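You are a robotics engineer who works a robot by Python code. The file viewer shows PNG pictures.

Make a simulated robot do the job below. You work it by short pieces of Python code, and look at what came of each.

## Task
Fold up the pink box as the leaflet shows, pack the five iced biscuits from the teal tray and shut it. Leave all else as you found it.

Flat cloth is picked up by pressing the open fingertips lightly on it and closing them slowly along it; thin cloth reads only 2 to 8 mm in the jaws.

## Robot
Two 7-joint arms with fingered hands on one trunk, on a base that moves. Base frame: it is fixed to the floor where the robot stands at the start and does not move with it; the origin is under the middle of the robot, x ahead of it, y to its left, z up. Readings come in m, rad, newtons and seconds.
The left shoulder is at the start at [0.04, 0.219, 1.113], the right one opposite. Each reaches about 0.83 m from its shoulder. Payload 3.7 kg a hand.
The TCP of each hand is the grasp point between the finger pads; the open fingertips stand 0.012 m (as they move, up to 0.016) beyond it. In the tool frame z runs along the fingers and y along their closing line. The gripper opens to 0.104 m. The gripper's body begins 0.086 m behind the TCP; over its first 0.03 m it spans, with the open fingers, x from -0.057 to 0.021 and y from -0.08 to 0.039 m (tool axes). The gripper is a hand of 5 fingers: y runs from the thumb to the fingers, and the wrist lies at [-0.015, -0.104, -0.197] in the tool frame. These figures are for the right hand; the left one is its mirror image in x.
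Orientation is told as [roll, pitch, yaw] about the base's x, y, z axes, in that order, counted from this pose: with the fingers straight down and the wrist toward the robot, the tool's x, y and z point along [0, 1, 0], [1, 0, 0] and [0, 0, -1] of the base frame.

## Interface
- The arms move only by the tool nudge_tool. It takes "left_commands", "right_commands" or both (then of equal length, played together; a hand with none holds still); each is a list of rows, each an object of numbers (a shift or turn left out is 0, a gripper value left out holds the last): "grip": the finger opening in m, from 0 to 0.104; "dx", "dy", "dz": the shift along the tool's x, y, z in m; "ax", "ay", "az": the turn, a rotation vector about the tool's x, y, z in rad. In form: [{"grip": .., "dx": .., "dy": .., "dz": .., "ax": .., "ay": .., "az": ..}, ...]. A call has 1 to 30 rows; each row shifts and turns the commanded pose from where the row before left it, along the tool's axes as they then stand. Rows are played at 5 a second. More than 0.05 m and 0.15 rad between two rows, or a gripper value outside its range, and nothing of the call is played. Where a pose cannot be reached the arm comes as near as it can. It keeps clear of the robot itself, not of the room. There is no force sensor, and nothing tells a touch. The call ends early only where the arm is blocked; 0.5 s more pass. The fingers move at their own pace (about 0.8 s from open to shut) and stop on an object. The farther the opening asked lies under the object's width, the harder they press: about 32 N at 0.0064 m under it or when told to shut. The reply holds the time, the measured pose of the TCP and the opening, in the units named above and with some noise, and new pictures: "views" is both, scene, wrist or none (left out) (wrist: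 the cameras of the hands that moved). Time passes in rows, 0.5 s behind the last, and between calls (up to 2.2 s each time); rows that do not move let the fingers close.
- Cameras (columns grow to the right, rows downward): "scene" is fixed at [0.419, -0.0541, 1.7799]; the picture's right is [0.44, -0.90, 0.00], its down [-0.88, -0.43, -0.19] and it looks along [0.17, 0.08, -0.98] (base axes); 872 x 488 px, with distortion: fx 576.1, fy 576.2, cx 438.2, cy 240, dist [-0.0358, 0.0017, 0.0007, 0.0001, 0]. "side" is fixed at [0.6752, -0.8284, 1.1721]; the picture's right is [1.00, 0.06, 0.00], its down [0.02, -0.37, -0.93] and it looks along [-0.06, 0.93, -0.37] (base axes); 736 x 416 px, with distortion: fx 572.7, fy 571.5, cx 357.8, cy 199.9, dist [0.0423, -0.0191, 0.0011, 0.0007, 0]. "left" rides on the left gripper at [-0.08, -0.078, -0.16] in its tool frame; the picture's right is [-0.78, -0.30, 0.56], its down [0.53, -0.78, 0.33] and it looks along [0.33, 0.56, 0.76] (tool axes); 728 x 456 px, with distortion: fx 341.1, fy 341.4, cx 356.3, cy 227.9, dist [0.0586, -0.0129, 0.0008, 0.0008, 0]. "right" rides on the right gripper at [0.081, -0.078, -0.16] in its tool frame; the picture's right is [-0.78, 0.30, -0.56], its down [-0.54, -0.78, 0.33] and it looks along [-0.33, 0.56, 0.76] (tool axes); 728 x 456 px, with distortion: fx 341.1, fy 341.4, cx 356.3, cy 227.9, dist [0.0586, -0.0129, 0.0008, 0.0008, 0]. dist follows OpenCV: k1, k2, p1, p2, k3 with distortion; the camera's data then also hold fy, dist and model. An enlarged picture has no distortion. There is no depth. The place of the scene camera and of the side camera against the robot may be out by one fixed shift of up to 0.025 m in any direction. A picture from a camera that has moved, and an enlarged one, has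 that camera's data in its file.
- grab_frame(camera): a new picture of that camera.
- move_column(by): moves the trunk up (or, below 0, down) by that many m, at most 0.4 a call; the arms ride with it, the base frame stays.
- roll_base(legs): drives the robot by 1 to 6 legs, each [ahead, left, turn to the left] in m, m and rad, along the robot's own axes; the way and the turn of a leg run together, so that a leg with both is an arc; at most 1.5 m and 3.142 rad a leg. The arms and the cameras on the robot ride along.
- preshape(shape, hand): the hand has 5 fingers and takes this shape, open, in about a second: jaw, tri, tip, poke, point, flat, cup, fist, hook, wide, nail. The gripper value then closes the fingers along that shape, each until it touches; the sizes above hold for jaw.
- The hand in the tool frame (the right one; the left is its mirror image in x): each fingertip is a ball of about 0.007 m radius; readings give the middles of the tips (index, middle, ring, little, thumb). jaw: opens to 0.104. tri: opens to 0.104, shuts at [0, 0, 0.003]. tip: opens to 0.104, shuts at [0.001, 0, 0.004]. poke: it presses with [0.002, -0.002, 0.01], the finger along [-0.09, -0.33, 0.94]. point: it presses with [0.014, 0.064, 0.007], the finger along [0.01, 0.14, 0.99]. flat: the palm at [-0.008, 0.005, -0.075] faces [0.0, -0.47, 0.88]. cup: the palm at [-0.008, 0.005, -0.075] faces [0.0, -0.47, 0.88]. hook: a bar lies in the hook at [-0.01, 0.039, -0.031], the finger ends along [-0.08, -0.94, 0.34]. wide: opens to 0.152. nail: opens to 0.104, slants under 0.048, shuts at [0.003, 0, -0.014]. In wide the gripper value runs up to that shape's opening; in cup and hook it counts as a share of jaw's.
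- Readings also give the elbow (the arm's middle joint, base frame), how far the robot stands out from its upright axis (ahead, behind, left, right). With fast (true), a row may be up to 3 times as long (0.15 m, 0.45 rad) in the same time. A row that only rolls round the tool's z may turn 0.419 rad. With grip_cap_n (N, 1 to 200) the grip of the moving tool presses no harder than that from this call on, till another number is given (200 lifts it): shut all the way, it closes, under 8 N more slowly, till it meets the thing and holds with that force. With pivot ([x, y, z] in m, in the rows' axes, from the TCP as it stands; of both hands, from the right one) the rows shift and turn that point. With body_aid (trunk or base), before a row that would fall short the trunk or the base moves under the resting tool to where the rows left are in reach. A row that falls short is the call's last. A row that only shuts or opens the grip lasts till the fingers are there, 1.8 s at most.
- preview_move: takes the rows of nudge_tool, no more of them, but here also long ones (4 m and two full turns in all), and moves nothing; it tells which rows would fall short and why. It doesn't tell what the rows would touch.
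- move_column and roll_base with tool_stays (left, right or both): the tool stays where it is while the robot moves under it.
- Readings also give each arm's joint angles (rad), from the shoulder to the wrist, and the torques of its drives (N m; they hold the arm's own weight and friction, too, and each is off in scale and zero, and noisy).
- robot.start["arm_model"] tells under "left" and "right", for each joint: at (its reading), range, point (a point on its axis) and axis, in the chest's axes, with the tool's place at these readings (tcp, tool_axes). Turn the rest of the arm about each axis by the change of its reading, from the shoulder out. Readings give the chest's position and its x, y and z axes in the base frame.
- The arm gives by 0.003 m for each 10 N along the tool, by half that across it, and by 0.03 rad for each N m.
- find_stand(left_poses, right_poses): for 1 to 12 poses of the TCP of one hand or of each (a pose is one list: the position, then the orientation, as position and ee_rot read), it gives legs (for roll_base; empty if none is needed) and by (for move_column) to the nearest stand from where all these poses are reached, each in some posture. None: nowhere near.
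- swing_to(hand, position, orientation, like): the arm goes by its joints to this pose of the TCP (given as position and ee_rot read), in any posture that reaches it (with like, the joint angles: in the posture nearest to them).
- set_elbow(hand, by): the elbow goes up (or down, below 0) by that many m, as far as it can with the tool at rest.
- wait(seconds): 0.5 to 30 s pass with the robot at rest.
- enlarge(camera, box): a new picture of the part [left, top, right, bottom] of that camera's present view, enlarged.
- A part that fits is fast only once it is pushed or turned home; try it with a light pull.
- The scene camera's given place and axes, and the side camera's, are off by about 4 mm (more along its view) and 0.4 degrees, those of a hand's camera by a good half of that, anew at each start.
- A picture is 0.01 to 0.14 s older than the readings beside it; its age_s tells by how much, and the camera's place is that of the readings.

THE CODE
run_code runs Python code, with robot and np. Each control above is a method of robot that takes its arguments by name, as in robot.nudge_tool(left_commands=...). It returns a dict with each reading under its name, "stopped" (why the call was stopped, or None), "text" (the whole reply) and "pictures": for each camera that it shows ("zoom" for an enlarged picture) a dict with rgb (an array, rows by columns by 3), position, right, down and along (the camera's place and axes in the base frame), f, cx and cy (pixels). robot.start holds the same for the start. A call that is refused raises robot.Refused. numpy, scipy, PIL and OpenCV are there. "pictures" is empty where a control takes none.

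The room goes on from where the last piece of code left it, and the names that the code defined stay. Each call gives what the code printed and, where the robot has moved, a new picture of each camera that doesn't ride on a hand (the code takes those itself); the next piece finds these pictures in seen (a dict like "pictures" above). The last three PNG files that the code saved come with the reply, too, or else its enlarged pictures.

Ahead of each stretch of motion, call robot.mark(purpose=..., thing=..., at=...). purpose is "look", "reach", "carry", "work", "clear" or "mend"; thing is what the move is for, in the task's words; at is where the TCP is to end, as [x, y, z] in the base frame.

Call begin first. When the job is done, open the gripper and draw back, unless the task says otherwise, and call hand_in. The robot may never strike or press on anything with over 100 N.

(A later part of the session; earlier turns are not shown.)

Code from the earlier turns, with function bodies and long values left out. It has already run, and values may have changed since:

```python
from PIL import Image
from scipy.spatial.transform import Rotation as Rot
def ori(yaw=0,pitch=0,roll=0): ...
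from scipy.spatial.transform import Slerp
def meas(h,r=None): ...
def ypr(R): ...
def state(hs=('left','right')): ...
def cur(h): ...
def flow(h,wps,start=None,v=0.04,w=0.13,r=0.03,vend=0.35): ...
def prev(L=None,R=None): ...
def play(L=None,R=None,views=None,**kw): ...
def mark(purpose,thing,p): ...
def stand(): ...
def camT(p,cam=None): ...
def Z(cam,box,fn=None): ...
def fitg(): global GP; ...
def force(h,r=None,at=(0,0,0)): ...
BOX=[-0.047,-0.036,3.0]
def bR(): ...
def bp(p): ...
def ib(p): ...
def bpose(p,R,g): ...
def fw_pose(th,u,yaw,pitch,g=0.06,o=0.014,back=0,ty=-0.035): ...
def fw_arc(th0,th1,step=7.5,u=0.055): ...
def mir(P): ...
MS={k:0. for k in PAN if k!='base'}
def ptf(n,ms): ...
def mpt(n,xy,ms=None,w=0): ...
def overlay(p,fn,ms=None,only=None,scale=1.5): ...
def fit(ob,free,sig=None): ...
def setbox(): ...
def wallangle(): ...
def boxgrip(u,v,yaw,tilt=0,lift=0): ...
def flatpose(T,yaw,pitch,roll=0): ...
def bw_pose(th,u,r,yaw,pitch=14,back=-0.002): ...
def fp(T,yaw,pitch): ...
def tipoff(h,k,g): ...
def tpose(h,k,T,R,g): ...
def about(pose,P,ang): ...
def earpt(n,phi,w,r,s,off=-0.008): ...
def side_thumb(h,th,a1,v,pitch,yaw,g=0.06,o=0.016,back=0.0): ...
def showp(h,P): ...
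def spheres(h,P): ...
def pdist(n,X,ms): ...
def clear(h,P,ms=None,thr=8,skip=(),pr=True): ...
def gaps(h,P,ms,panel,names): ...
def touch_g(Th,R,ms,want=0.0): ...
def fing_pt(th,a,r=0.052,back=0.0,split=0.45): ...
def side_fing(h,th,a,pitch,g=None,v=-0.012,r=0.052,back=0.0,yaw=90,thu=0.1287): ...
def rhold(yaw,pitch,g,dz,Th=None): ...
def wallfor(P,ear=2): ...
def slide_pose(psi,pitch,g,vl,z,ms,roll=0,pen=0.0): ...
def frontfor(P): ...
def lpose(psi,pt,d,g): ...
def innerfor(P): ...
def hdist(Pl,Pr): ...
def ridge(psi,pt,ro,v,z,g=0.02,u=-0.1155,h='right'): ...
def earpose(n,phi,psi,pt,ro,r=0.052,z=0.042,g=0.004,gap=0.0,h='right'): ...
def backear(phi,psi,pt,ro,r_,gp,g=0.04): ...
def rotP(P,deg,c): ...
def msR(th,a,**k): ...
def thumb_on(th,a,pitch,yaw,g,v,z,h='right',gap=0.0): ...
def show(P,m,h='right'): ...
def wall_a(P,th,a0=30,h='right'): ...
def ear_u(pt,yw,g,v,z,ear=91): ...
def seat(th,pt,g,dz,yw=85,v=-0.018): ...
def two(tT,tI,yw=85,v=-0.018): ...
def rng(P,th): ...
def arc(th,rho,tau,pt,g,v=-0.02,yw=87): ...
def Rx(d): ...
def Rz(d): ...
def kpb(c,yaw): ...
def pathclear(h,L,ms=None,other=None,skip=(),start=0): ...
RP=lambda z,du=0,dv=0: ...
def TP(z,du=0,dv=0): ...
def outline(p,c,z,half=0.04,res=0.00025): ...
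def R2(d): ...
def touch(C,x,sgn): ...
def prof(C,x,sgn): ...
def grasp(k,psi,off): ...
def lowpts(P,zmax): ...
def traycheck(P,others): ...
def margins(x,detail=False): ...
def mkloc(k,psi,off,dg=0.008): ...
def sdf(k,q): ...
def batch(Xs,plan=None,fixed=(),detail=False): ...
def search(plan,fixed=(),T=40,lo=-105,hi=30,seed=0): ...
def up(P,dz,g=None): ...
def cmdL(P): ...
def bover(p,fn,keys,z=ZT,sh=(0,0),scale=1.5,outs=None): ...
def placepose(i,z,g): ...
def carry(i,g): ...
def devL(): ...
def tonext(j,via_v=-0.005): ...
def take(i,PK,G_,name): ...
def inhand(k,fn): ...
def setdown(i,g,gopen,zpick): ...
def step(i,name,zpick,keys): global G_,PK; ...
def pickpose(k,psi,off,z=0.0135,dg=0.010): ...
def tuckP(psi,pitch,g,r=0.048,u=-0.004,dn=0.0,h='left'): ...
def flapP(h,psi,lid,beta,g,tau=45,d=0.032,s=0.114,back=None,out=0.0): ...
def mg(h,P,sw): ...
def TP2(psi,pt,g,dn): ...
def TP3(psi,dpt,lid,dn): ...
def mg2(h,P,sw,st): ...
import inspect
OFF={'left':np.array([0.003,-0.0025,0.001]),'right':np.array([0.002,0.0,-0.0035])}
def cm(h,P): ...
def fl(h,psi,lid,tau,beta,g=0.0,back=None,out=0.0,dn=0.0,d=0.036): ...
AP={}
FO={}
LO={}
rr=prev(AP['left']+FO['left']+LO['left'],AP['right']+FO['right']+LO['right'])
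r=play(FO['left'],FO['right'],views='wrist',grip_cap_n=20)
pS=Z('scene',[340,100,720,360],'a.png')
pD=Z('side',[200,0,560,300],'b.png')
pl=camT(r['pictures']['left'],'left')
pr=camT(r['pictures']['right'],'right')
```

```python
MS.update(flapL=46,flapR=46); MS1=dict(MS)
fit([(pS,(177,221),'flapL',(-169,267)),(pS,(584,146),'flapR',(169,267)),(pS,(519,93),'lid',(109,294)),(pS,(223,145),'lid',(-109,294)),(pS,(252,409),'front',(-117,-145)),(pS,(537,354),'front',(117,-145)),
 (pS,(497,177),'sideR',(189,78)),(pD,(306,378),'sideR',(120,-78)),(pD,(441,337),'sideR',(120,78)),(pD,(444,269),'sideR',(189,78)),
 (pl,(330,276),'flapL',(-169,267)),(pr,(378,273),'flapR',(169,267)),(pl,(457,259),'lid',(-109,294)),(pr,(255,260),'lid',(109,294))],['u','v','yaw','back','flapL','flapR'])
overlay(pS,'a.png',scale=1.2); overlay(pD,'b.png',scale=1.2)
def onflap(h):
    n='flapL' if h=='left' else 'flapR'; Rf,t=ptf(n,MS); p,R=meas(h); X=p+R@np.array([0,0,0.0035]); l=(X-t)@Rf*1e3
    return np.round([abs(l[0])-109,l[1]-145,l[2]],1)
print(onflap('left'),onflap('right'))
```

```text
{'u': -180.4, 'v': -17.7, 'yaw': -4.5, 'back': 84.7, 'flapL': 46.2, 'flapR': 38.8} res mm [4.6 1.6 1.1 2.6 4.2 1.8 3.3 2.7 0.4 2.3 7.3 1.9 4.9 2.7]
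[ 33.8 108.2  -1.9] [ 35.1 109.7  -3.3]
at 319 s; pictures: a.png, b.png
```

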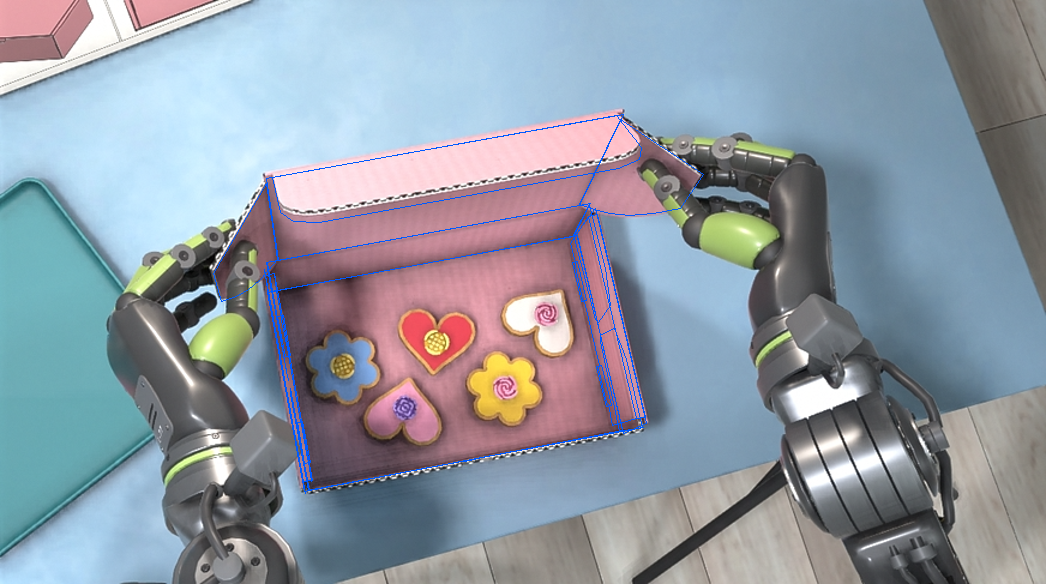

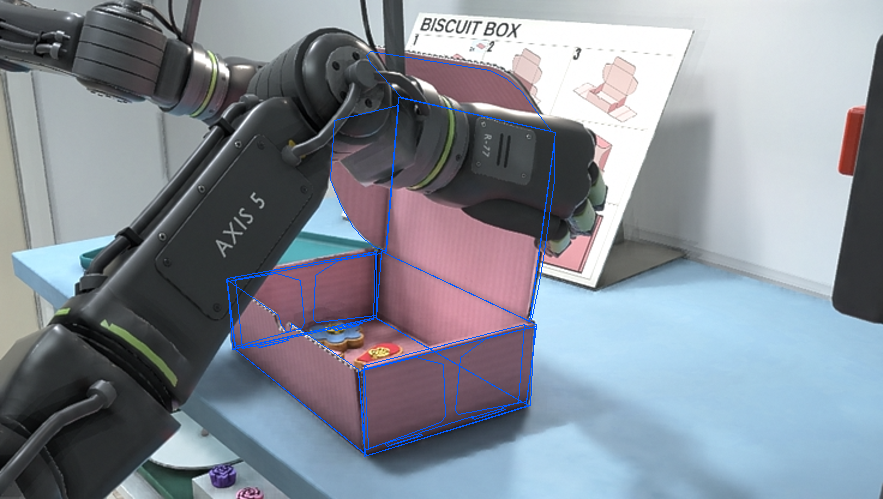

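```python
MS2=dict(MS); MS.update(MS1)
for h in ('left','right'):
    FO[h]=[]
    for psi in (50,57,65,73,81,88,94,97):
        k=(psi-46)/51; P=fl(h,psi,-0.5,25,np.interp(psi,[46,97],[6.4,-23]),back=85.8+0.5*k,d=0.035)[0]
        FO[h].append((P[0]+k*np.array([-0.003,-0.003,0]),P[1],P[2]))
MS.update(MS2)
print(hdist(FO['left'][-1],FO['right'][-1]))
rr=prev(FO['left'],FO['right'])
if 'every row' in rr['text']:
    mark('work','dust flaps of the pink box',FO['left'][-1][0])
    r=play(FO['left'],FO['right'],views='wrist',grip_cap_n=14)
    state(); print(force('left'),force('right'))
    pS=Z('scene',[340,100,720,360],'a.png'); pD=Z('side',[200,0,560,300],'b.png')
    pl=camT(r['pictures']['left'],'left'); pr=camT(r['pictures']['right'],'right')
    Image.fromarray(np.vstack([pl['rgb'],pr['rgb']])).save('c.png')
```

```text
(53, 'wrist', 'wrist')
every row is in reach
left fingertips at the last pose, as now bent (base frame): [[0.566, 0.051, 1.012], [0.557, 0.043, 0.992], [0.548, 0.038, 0.979], [0.534, 0.028, 0.972], [0.566, 0.037, 1.006]]
right fingertips at the last pose, as now bent (base frame): [[0.698, -0.122, 1.007], [0.691, -0.128, 0.993], [0.683, -0.135, 0.979], [0.667, -0.146, 0.973], [0.685, -0.118, 1.005]]
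t 320.8 stopped None base [-0.2505 -0.5479] hd -15.6 chest z 1.2118
left p [-0.2869  0.0425  1.003 ] ypr [ 93.2 -20.9 -61.2] dev mm [-2.3 -2.3  0.3] deg 1.23 grip 0.0014 jaw
   q [0.724, 0.457, -0.941, 1.962, -0.272, -1.913, 2.731] tq [12.56, -2.6, 1.79, 5.4, -0.33, 1.75, -0.03] elb [-0.5177 -0.2226  1.0014]
   tips [[-4.7, 5.5, 4.1], [10.0, 5.6, 2.5], [26.9, 4.3, -1.1], [42.7, 3.0, -11.6], [-0.3, -9.4, 1.6]]
right p [-0.0663  0.03    1.0048] ypr [-99.2 -21.3  61. ] dev mm [ 6.2 -1.1 -2.4] deg 0.70 grip 0.0 jaw
   q [0.632, 0.056, -0.757, 1.723, -0.393, -1.485, 2.311] tq [13.54, -6.71, 0.02, 6.63, 0.32, 1.75, -0.06] elb [ 0.0265 -0.3777  0.9663]
   tips [[7.6, 4.0, 4.2], [-10.5, 5.4, 3.3], [-27.4, 4.7, -0.9], [-41.8, 1.3, -12.4], [-0.8, -10.7, 3.4]]
[-7.4  1.4 -0.8] [ 7.4 -0.4 -0.8]
at 321 s; pictures: scene, side, a.png, b.png, c.png
```

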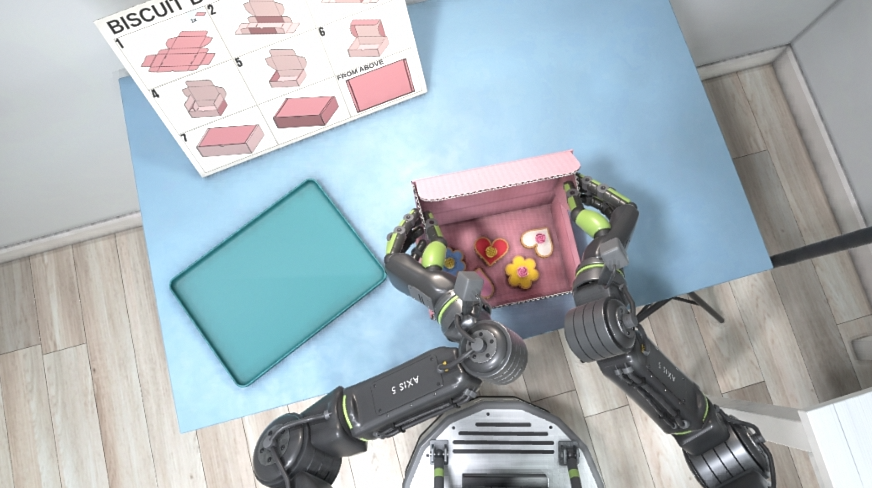

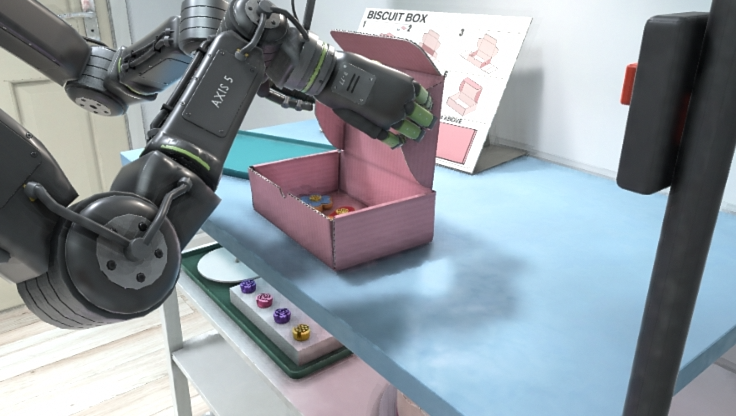

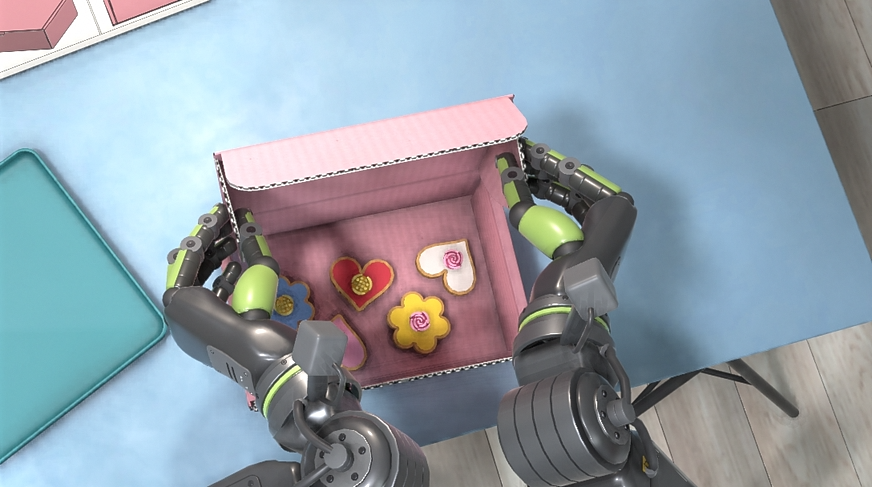

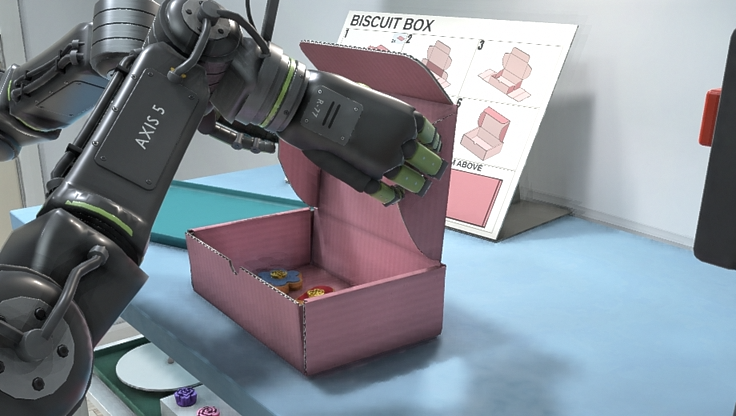

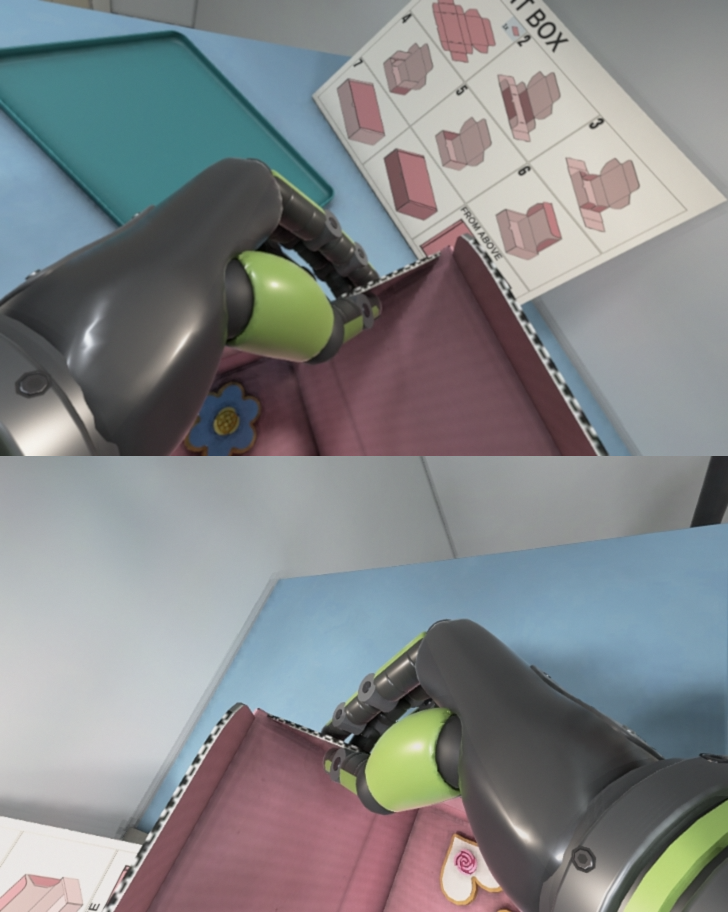

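```python
pA=Z('scene',[400,160,470,260],'a.png'); pB=Z('scene',[540,130,630,230],'b.png'); pC=Z('side',[300,60,480,220],'c.png'); print(pA['rgb'].shape,pB['rgb'].shape,pC['rgb'].shape)
```

```text
(487, 872, 3) (487, 872, 3) (416, 736, 3)
at 321 s; pictures: a.png, b.png, c.png
```

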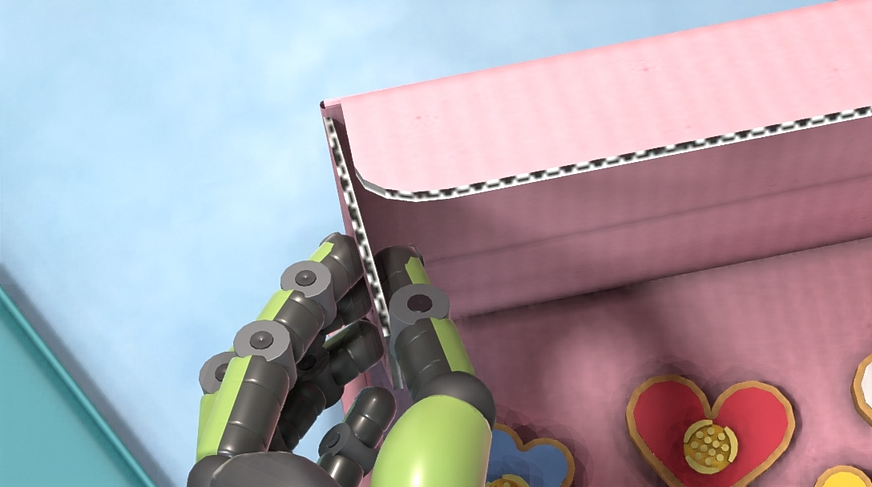

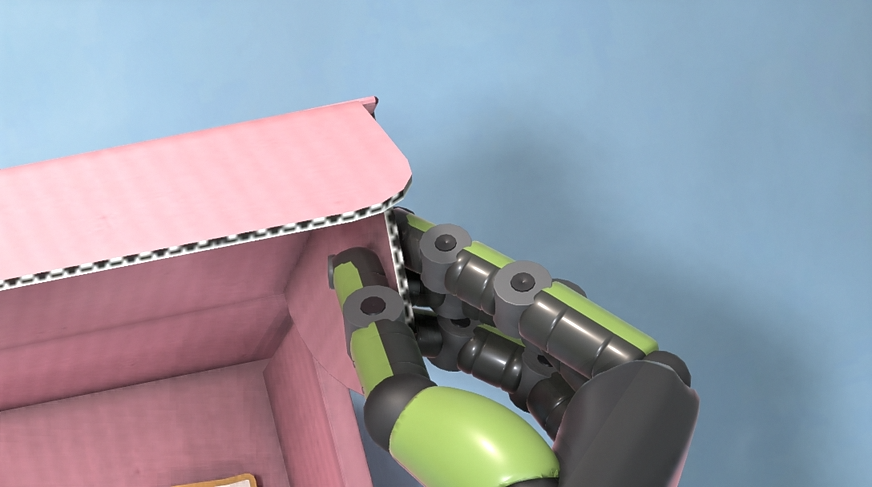

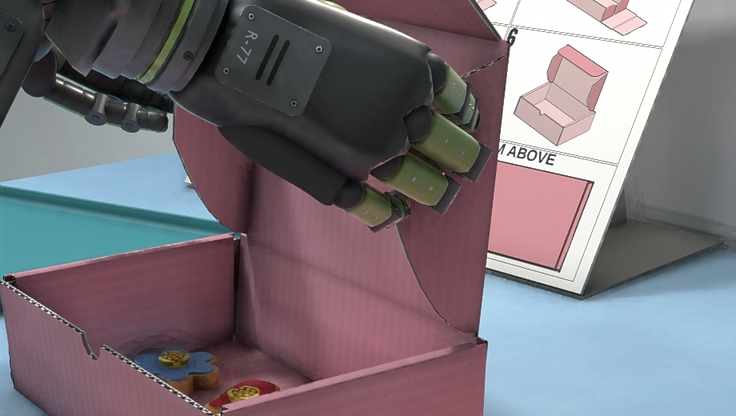

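```python
MS.update(flapL=90,flapR=88)
fit([(pA,(324,105),'lid',(-109,294)),(pB,(376,101),'lid',(109,294)),(pA,(387,336),'flapL',(-169,267)),(pB,(412,323),'flapR',(169,267)),(pS,(251,408),'front',(-117,-145)),
 (pD,(308,375),'sideR',(120,-78)),(pD,(441,334),'sideR',(120,78)),(pD,(444,266),'sideR',(189,78)),(pC,(505,42),'lid',(109,294)),(pC,(174,137),'flapL',(-169,211)),(pC,(397,228),'flapR',(169,211)),
 (pl,(342,294),'flapL',(-169,267)),(pr,(359,294),'flapR',(169,267))],['u','v','yaw','back','flapL','flapR'])
print(onflap('left'),onflap('right'))
overlay(pA,'a.png',scale=1.0); overlay(pB,'b.png',scale=1.0); overlay(pC,'c.png',scale=1.2)
```

```text
{'u': -185.3, 'v': -14.0, 'yaw': -3.2, 'back': 86.1, 'flapL': 95.8, 'flapR': 86.4} res mm [1.9 3.1 1.  2.1 1.6 1.2 1.  2.  3.  1.8 2.  5.2 4.7]
[ 35.8 107.2   1.7] [ 36.  108.9  -4.2]
at 321 s; pictures: a.png, b.png, c.png
```

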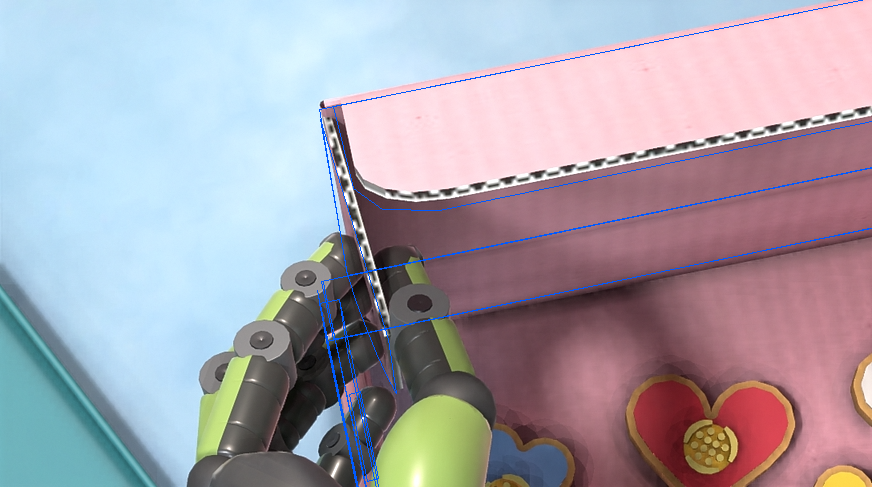

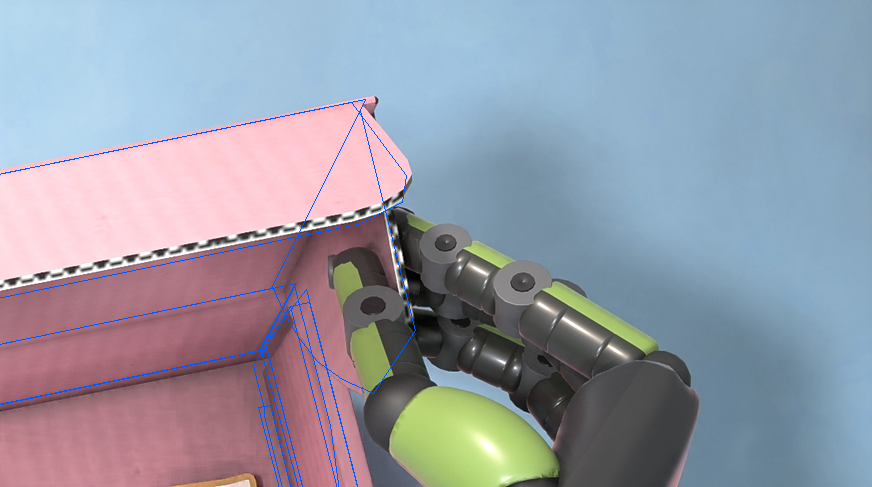

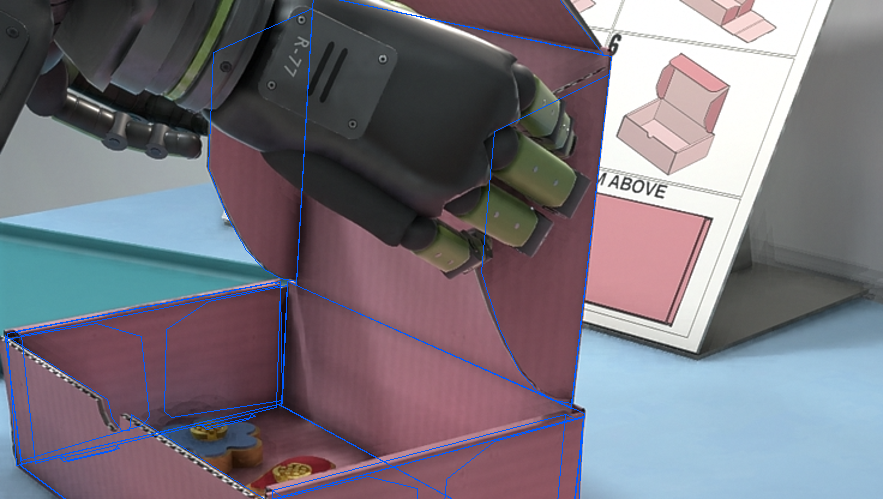

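```python
MS['u']+=1.0; setbox()
PS={'left':95,'right':89}
for h in ('left','right'):
    c=cur(h); P0,_=flapP(h,PS[h],-0.5,74-PS[h],0,tau=25,d=0.036,s=0.108); dp=c[0]-P0[0]; dR=P0[1].T@c[1]
    print(h,np.round(dp*1e3,1),np.round(np.degrees(Rot.from_matrix(dR).as_rotvec()),1))
    LO[h]=[]
    for i,t in enumerate(np.linspace(0,1,13)[1:]):
        e=0.3*t+0.7*t*t*(3-2*t)
        P,ms=flapP(h,PS[h],-0.5+43.5*e,74-PS[h],0,tau=25+31*e,d=0.036,s=0.108,back=86.1+2.9*min(1,4*e))
        ex=min(1,(i+1)/2)*np.array([-0.002 if h=='right' else 0.0,0,-0.0015])
        LO[h].append((P[0]+dp+ex,P[1]@dR,0.0))
    clear(h,(P[0],P[1],0.0),ms,thr=14)
rr=prev(LO['left'],LO['right'])
if 'every row' in rr['text']:
    mark('work','lid of the pink box',LO['left'][-1][0])
    r=play(LO['left'],LO['right'],views='wrist',grip_cap_n=12)
    state(); print(force('left'),force('right'))
    pS=Z('scene',[340,100,720,360],'a.png'); pD=Z('side',[200,0,560,300],'b.png')
    pl=camT(r['pictures']['left'],'left'); pr=camT(r['pictures']['right'],'right')
    Image.fromarray(np.vstack([pl['rgb'],pr['rgb']])).save('c.png')
```

```text
left [ 3.5  2.5 -1.2] [ 0.1 -0.6 -0.8]
    earFL:littleTip 13, flapL:thumb1 -2, sideL:littleTip 10, spineL:littleTip 9, innerL:littleTip 10
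right [-1.4  1.1  3.2] [0.9 1.3 3.1]
    flapR:thumb1 -2, sideR:littleTip 11, spineR:littleTip 10, innerR:littleTip 13
every row is in reach
left fingertips at the last pose, as now bent (base frame): [[0.503, 0.003, 0.95], [0.5, 0.001, 0.936], [0.494, -0.005, 0.92], [0.483, -0.014, 0.908], [0.506, -0.011, 0.948]]
right fingertips at the last pose, as now bent (base frame): [[0.636, -0.167, 0.955], [0.633, -0.171, 0.936], [0.627, -0.176, 0.922], [0.614, -0.185, 0.91], [0.624, -0.161, 0.949]]
t 323.7 stopped None base [-0.2505 -0.5479] hd -15.6 chest z 1.2107
left p [-0.2902 -0.0338  0.9494] ypr [109.2 -39.3 -76. ] dev mm [-1.2 -3.4  3.1] deg 0.97 grip 0.0019 jaw
   q [0.202, 0.363, -0.846, 2.039, -0.915, -1.609, 2.847] tq [6.3, -0.84, -0.63, 5.33, -0.06, 1.48, -0.23] elb [-0.5274 -0.3528  0.9193]
   tips [[-7.1, 4.9, 3.5], [10.0, 5.6, 2.5], [26.9, 4.3, -1.1], [42.7, 3.0, -11.6], [-1.7, -8.8, 3.1]]
right p [-0.0743 -0.0471  0.9535] ypr [-104.3  -26.5   76.9] dev mm [ 4.4 -2.9  2.8] deg 1.03 grip 0.0 jaw
   q [0.326, 0.216, -0.92, 1.868, -0.812, -1.272, 2.695] tq [8.12, -3.15, -0.26, 5.1, 0.05, 1.36, -0.28] elb [ 0.0517 -0.477   0.9176]
   tips [[5.4, 5.2, 3.7], [-9.9, 5.7, 4.2], [-26.7, 4.6, -0.9], [-41.5, 3.5, -12.8], [1.1, -9.1, 2.8]]
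[-6.3  0.5  2.6] [ 5.7 -2.3  3.4]
at 324 s; pictures: scene, side, a.png, b.png, c.png
```

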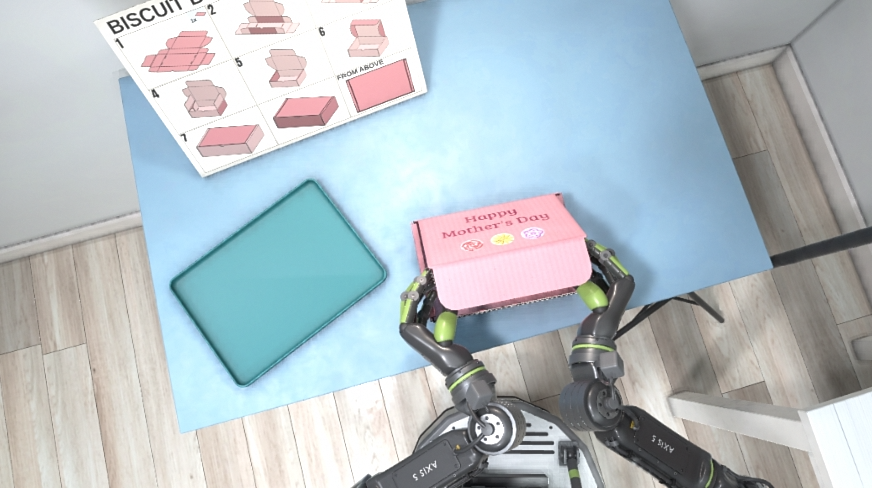

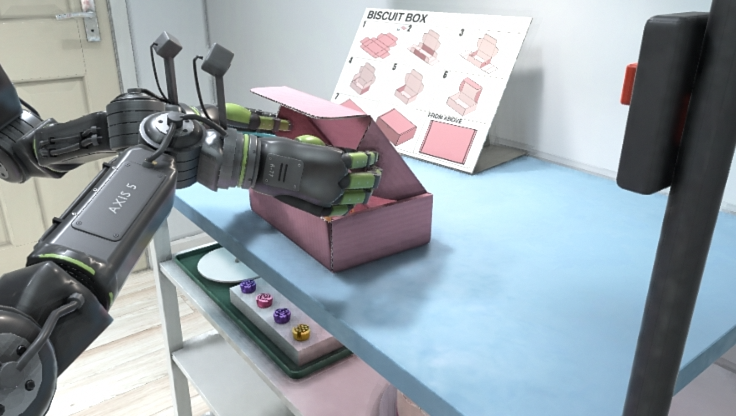

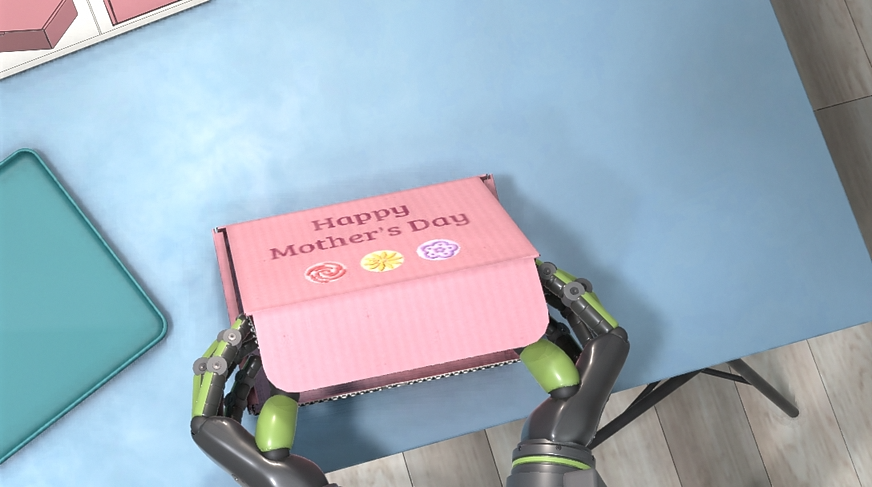

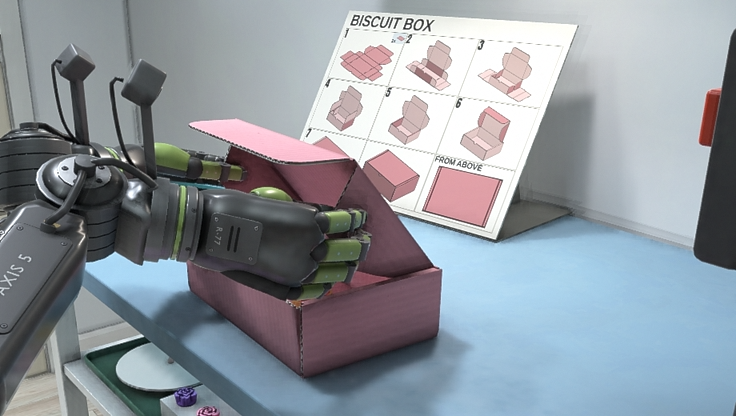

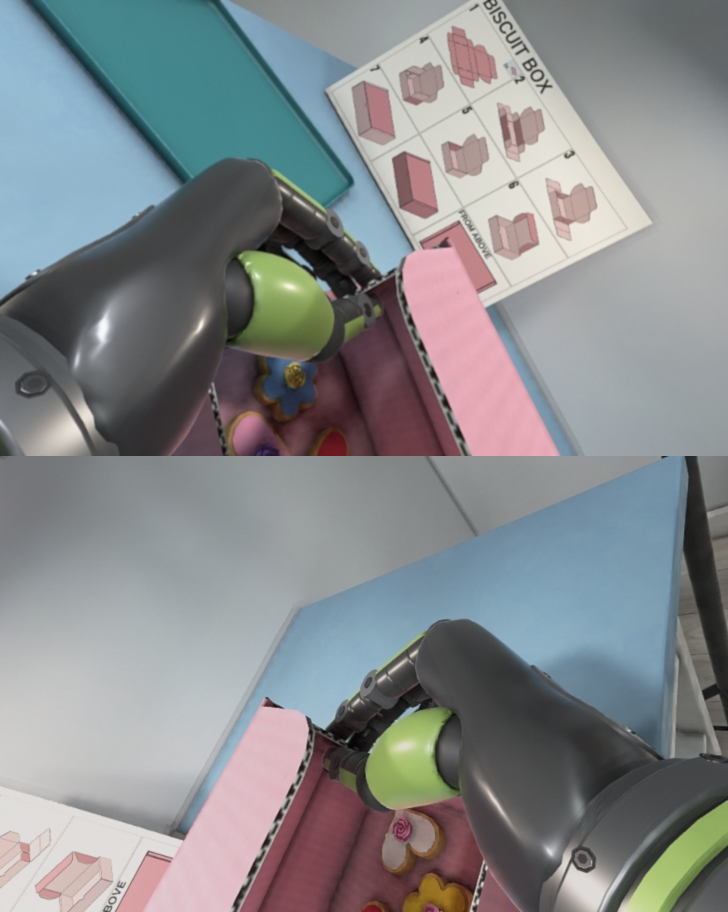

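```python
MS.update(back=89,lid=43,flapL=94,flapR=91)
fit([(pS,(243,310),'lid',(-109,294)),(pS,(539,255),'lid',(109,294)),(pS,(214,229),'sideL',(-189,78)),(pS,(492,174),'sideR',(189,78)),(pS,(226,227),'lid',(-109,145)),(pS,(480,177),'lid',(109,145)),
 (pD,(305,377),'sideR',(120,-78)),(pD,(438,335),'sideR',(120,78)),(pD,(442,269),'sideR',(189,78)),(pD,(355,159),'lid',(109,294)),(pD,(189,123),'tuck',(-85,357)),(pD,(281,162),'tuck',(85,357)),(pS,(300,392),'tuck',(-85,357))],['u','v','yaw','back','lid','tuck'])
print(onflap('left'),onflap('right'))
pA=Z('scene',[400,200,470,270],'a.png'); pC=Z('side',[350,140,450,230],'b.png'); overlay(pD,'c.png',scale=1.2)
```

```text
{'u': -184.1, 'v': -18.6, 'yaw': -3.6, 'back': 89.0, 'lid': 39.2, 'tuck': 48.9} res mm [3.6 1.2 0.7 1.7 1.  1.9 2.2 0.8 0.5 1.4 3.7 4.1 1.7]
[ 40.2 103.8   2.3] [ 37.3 106.9  -2.1]
at 324 s; pictures: a.png, b.png, c.png
```

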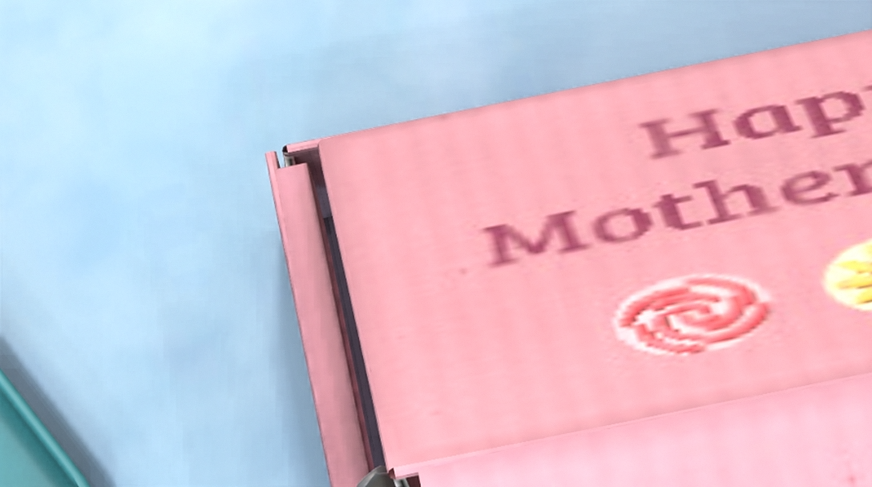

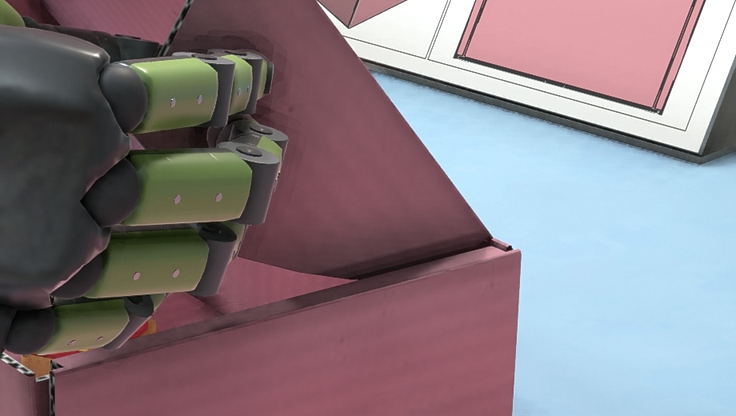

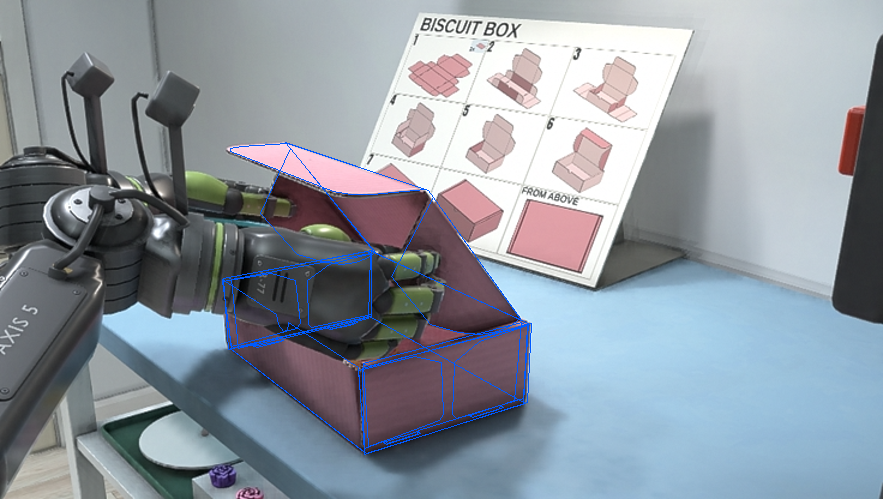

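```python
setbox()
def wedge(h,th,psi,r=0.04,a=0.028,x=-0.005,gt=0.0,gf=0.0,yaw=0):
    """thumb ball on the tuck's outer face, index ball on the lid top; gt/gf gaps"""
    ms=dict(MS); ms.update(lid=180-ms['back']-th,tuck=psi)
    T=mpt('tuck',(x*1e3,294+r*1e3),ms,w=-(8.5+gt*1e3)); F=mpt('lid',(x*1e3,294-a*1e3),ms,w=-(8.5+gf*1e3))
    d=bR().T@(F-T); pitch=np.degrees(np.arctan2(d[2],d[1])); g=np.linalg.norm(d)-0.0146
    R=bR()@ori(0,pitch); return (T-R@tipoff(h,'thumb',g),R,g),ms
def stopP(h,x,yaw,pitch,roll,z=0.045,gap=0.0,g=0.012):
    R=bR()@ori(yaw,pitch,roll); y=0.14
    for it in range(6):
        P=(bp([x,y,z]),R,g); nm,X,r=spheres(h,P); d=(pdist('back',X,MS)-r*1e3); y-=(d.min()/1e3-gap)
    return (bp([x,y,z]),R,g),nm[d.argmin()],ib(X[d.argmin()])
st=stand()
for k in [(52,49,.043,.028,0,0.012),(50,68,.042,.028,0,0),(42,68,.042,.028,0,0),(33,105,.037,.028,0,0),(19,101,.037,.028,0,0)]:
    P,ms=wedge('right',k[0],k[1],k[2],k[3],gt=k[4],gf=k[5]); print(k,np.round(P[0],3),np.round(ypr(P[1])),round(P[2],3),[mg2('right',P,sw,st) for sw in (15,40,65)]); clear('right',P,ms,thr=8)
Pw,msw=wedge('right',42,68,.042,.028)
for yaw,pitch,roll in [(0,0,-45),(0,-10,-50),(-10,0,-45),(-10,-10,-50),(-15,0,-30),(-20,-10,-55)]:
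    P,who,X=stopP('left',-0.02,yaw,pitch,roll); print((yaw,pitch,roll),np.round(ib(P[0]),3),who,np.round(X,3),[mg2('left',P,sw,st) for sw in (15,40,65)],hdist(P,Pw)); clear('left',P,msw,thr=15)
```

```text
(52, 49, 0.043, 0.028, 0, 0.012) [-0.19  -0.037  1.013] [ -4. -15.  -0.] 0.064 ['0.1[ 0.1 -1.9  0.5]', '0.2[ 0.5 -1.8  0.7]', '0.3[ 0.9 -1.7  0.9]']
    tuck:thumb1 -0
(50, 68, 0.042, 0.028, 0, 0) [-0.191 -0.045  0.999] [-4. -9.  0.] 0.053 ['0.1[ 0.1 -1.9  0.5]', '0.2[ 0.5 -1.8  0.8]', '0.4[ 0.8 -1.6  1. ]']
    lid:indexTip -1, tuck:thumb1 -0
(42, 68, 0.042, 0.028, 0, 0) [-0.192 -0.059  0.983] [-4. -1.  0.] 0.053 ['0.2[-0.  -1.8  0.5]', '0.2[ 0.3 -1.8  0.8]', '0.4[ 0.6 -1.6  1.1]']
    lid:indexTip -1, tuck:thumb1 -0
(33, 105, 0.037, 0.028, 0, 0) [-0.192 -0.063  0.955] [-4. 27.  0.] 0.039 ['0.3[-0.4 -1.3  0.6]', '0.5[-0.2 -1.4  1. ]', '0.5[-0.1 -1.5  1.4]']
    lid:indexTip -0, tuck:thumb1 -1
(19, 101, 0.037, 0.028, 0, 0) [-0.193 -0.076  0.925] [-4. 39.  0.] 0.04 ['0.4[-0.7 -1.   0.9]', '0.6[-0.6 -1.3  1.2]', '0.6[-0.4 -1.5  1.5]']
    front:thumb1 7, lid:indexTip -1, tuck:thumb1 -0
(0, 0, -45) [-0.02   0.116  0.045] thumb2 [-0.049  0.087  0.076] ['0.6[ 0.7 -0.9  0.5]', '0.8[ 0.9 -0.7  0.7]', '1.0[ 1.  -0.5  1. ]'] (42, 'cam', 'palm')
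    back:thumb2 0, lid:thumb2 -0, flapL:wrist 12, sideL:palm 15
(0, -10, -50) [-0.02   0.108  0.045] thumb2 [-0.048  0.088  0.07 ] ['0.6[ 0.9 -1.   0.3]', '0.8[ 1.2 -0.8  0.5]', '1.0[ 1.5 -0.6  0.5]'] (76, 'cam', 'palm')
    back:thumb2 -0, lid:thumb2 0, table:littleTip 11
(-10, 0, -45) [-0.02   0.111  0.045] thumb2 [-0.054  0.087  0.076] ['0.6[ 0.9 -1.   0.2]', '0.8[ 1.1 -0.8  0.4]', '1.0[ 1.4 -0.5  0.5]'] (58, 'cam', 'palm')
    back:thumb2 0, lid:thumb2 -0
(-10, -10, -50) [-0.02   0.103  0.045] thumb2 [-0.051  0.088  0.07 ] ['0.6[ 1.1 -1.1  0.1]', '0.8[ 1.4 -0.9  0.2]', '0.9[ 1.8 -0.7  0.1]'] (89, 'cam', 'index3')
    back:thumb2 -0, lid:thumb2 1, table:littleTip 11
(-15, 0, -30) [-0.02   0.109  0.045] thumb2 [-0.042  0.088  0.074] ['0.6[ 0.7 -1.1  0.2]', '0.8[ 0.9 -0.9  0.4]', '0.9[ 1.1 -0.7  0.6]'] (19, 'cam', 'palm')
    back:thumb2 0, lid:thumb2 0
(-20, -10, -55) [-0.02   0.099  0.045] thumb1 [-0.04   0.087  0.055] ['0.5[ 1.3 -1.2 -0.2]', '0.5[ 1.7 -1.1 -0.2]', '0.5[ 2.1 -1.  -0.3]'] (114, 'cam', 'index2')
    back:thumb1 0, lid:thumb2 3, table:littleTip 8
at 324 s; pictures: none, as the robot has not moved
```

```python
c=cur('right'); m=meas('right'); print(np.round(ib(m[0]),3))
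OFF['right']=np.array([0.002,-0.0015,-0.002])
Wh,_=wedge('right',52,49,.044,.028,x=0.0,gt=0.012,gf=0.028)
print(np.round(ib(Wh[0]),3),np.round(ypr(Wh[1])),Wh[2])
sl=Slerp([0,1],Rot.from_matrix([c[1],Wh[1]])); S=lambda t: sl(t).as_matrix()
r0=[(c[0]+np.array([0.003,0,0.002]),c[1],0.012),(c[0]+np.array([0.005,-0.004,0.005]),c[1],0.028)]
wps=[(bp([0.113,-0.07,0.142]),S(0.03),0.03),(bp([0.108,-0.122,0.158]),S(0.2),0.035),(bp([0.085,-0.125,0.215]),S(0.55),0.045),(bp([0.025,-0.055,0.235]),S(0.92),0.06),cm('right',Wh)]
Rr=r0+flow('right',wps,start=r0[-1],v=0.04,w=0.13,r=0.025)
cl=cur('left'); Ll=[(cl[0]+np.array([-0.003,0,-0.002])*k,cl[1],0.0) for k in (0.5,1)]
print(len(Rr)); pathclear('right',Rr,other=Ll)
rr=prev(Ll,Rr)
```

```text
[ 0.111 -0.022  0.132]
[ 0.    -0.012  0.202] [ -4. -14.   0.] 0.07703935224738118
20
0:flapR/thumb1 3 hands 60 | 1:flapR/thumb1 8 hands 64 | 2:flapR/thumb1 11 hands 72 | 3:flapR/middleTip 28 hands 94 | 4:tuck/indexTip 40 hands 115 | 5:tuck/indexTip 41 hands 130 | 6:tuck/indexTip 35 hands 129 | 7:tuck/indexTip 28 hands 128 | 8:tuck/indexTip 23 hands 126 | 9:tuck/indexTip 21 hands 125 | 10:tuck/indexTip 22 hands 124 | 11:tuck/indexTip 22 hands 123 | 12:tuck/middleTip 15 hands 120 | 13:tuck/ringTip 14 hands 114 | 14:tuck/ringTip 18 hands 110 | 15:tuck/middleTip 23 hands 107 | 16:tuck/middleTip 26 hands 107 | 17:tuck/middleTip 20 hands 109 | 18:tuck/thumb1 21 hands 109 | 19:tuck/thumb1 14 hands 101
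every row is in reach
left fingertips at the last pose, as now bent (base frame): [[0.501, 0.006, 0.95], [0.498, 0.003, 0.934], [0.492, -0.003, 0.918], [0.481, -0.011, 0.906], [0.505, -0.008, 0.947]]
right fingertips at the last pose, as now bent (base frame): [[0.569, -0.07, 1.018], [0.58, -0.083, 1.018], [0.59, -0.096, 1.022], [0.6, -0.107, 1.035], [0.562, -0.083, 1.023]]
at 324 s; pictures: scene, side
```

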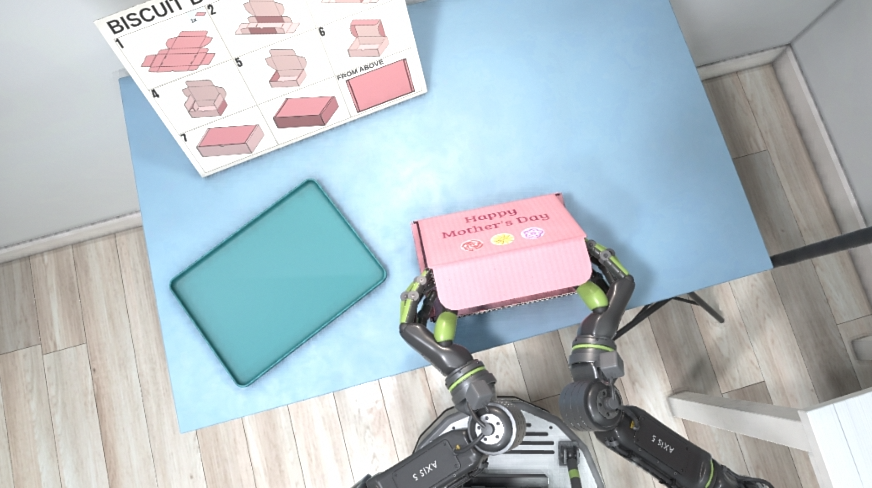

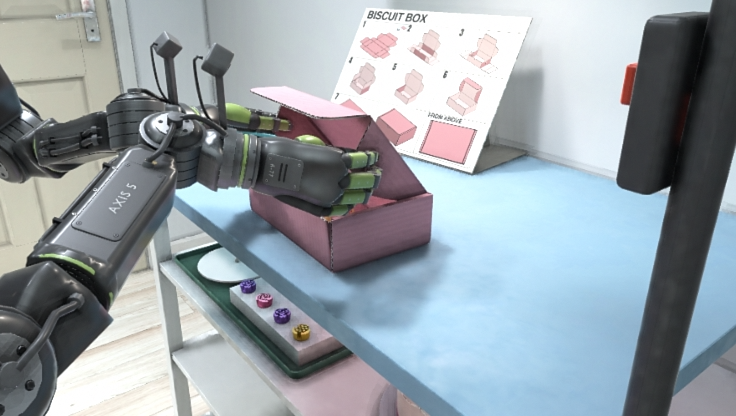

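```python
wps=[(bp([0.113,-0.07,0.142]),S(0.03),0.03),(bp([0.108,-0.124,0.160]),S(0.2),0.035),(bp([0.085,-0.128,0.222]),S(0.55),0.045),(bp([0.025,-0.055,0.238]),S(0.92),0.06),cm('right',Wh)]
Rr=r0+flow('right',wps,start=r0[-1],v=0.04,w=0.13,r=0.025)
rr=prev(Ll,Rr)
if 'every row' in rr['text']:
    mark('reach','tuck flap of the pink box',Wh[0])
    r=play(Ll,Rr,views='wrist',grip_cap_n=16)
    state(); print(force('left'),force('right'))
    pS=Z('scene',[340,100,720,360],'a.png'); pD=Z('side',[200,0,560,300],'b.png')
    pl=camT(r['pictures']['left'],'left'); pr=camT(r['pictures']['right'],'right')
    Image.fromarray(np.vstack([pl['rgb'],pr['rgb']])).save('c.png')
```

```text
every row is in reach
left fingertips at the last pose, as now bent (base frame): [[0.501, 0.006, 0.95], [0.498, 0.003, 0.934], [0.492, -0.003, 0.918], [0.481, -0.011, 0.906], [0.505, -0.008, 0.947]]
right fingertips at the last pose, as now bent (base frame): [[0.57, -0.071, 1.018], [0.58, -0.083, 1.018], [0.59, -0.096, 1.022], [0.6, -0.107, 1.035], [0.562, -0.083, 1.023]]
t 328.2 stopped None base [-0.2505 -0.5479] hd -15.6 chest z 1.211
left p [-0.2907 -0.0338  0.9465] ypr [107.6 -38.3 -75.7] dev mm [ 1.2 -3.4  2.2] deg 0.24 grip 0.0007 jaw
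   q [0.152, 0.333, -0.791, 2.042, -0.942, -1.55, 2.812] tq [5.87, 0.99, 0.4, 4.48, -0.2, 0.52, -0.09] elb [-0.5243 -0.3707  0.9147]
   tips [[-5.9, 3.7, 2.9], [9.9, 5.7, 3.0], [26.9, 4.3, -1.1], [42.7, 3.0, -11.6], [0.0, -8.5, 2.7]]
right p [-0.1849 -0.0292  1.0228] ypr [ -3.9 -14.4   0.1] dev mm [ 2.   0.1 -3.1] deg 0.41 grip 0.0776 jaw
   q [1.388, 0.026, -1.201, 1.323, 0.96, -1.648, 0.951] tq [16.55, -1.14, 5.9, 2.27, -0.37, 0.24, 0.06] elb [ 0.0459 -0.265   1.1616]
   tips [[5.6, 45.3, 4.0], [-11.1, 44.6, 4.7], [-27.8, 45.7, -0.1], [-42.0, 45.1, -13.4], [0.5, -47.2, 2.9]]
[-1.7 -0.6  3.4] [0.1 0.  0.2]
at 328 s; pictures: scene, side, a.png, b.png, c.png
```

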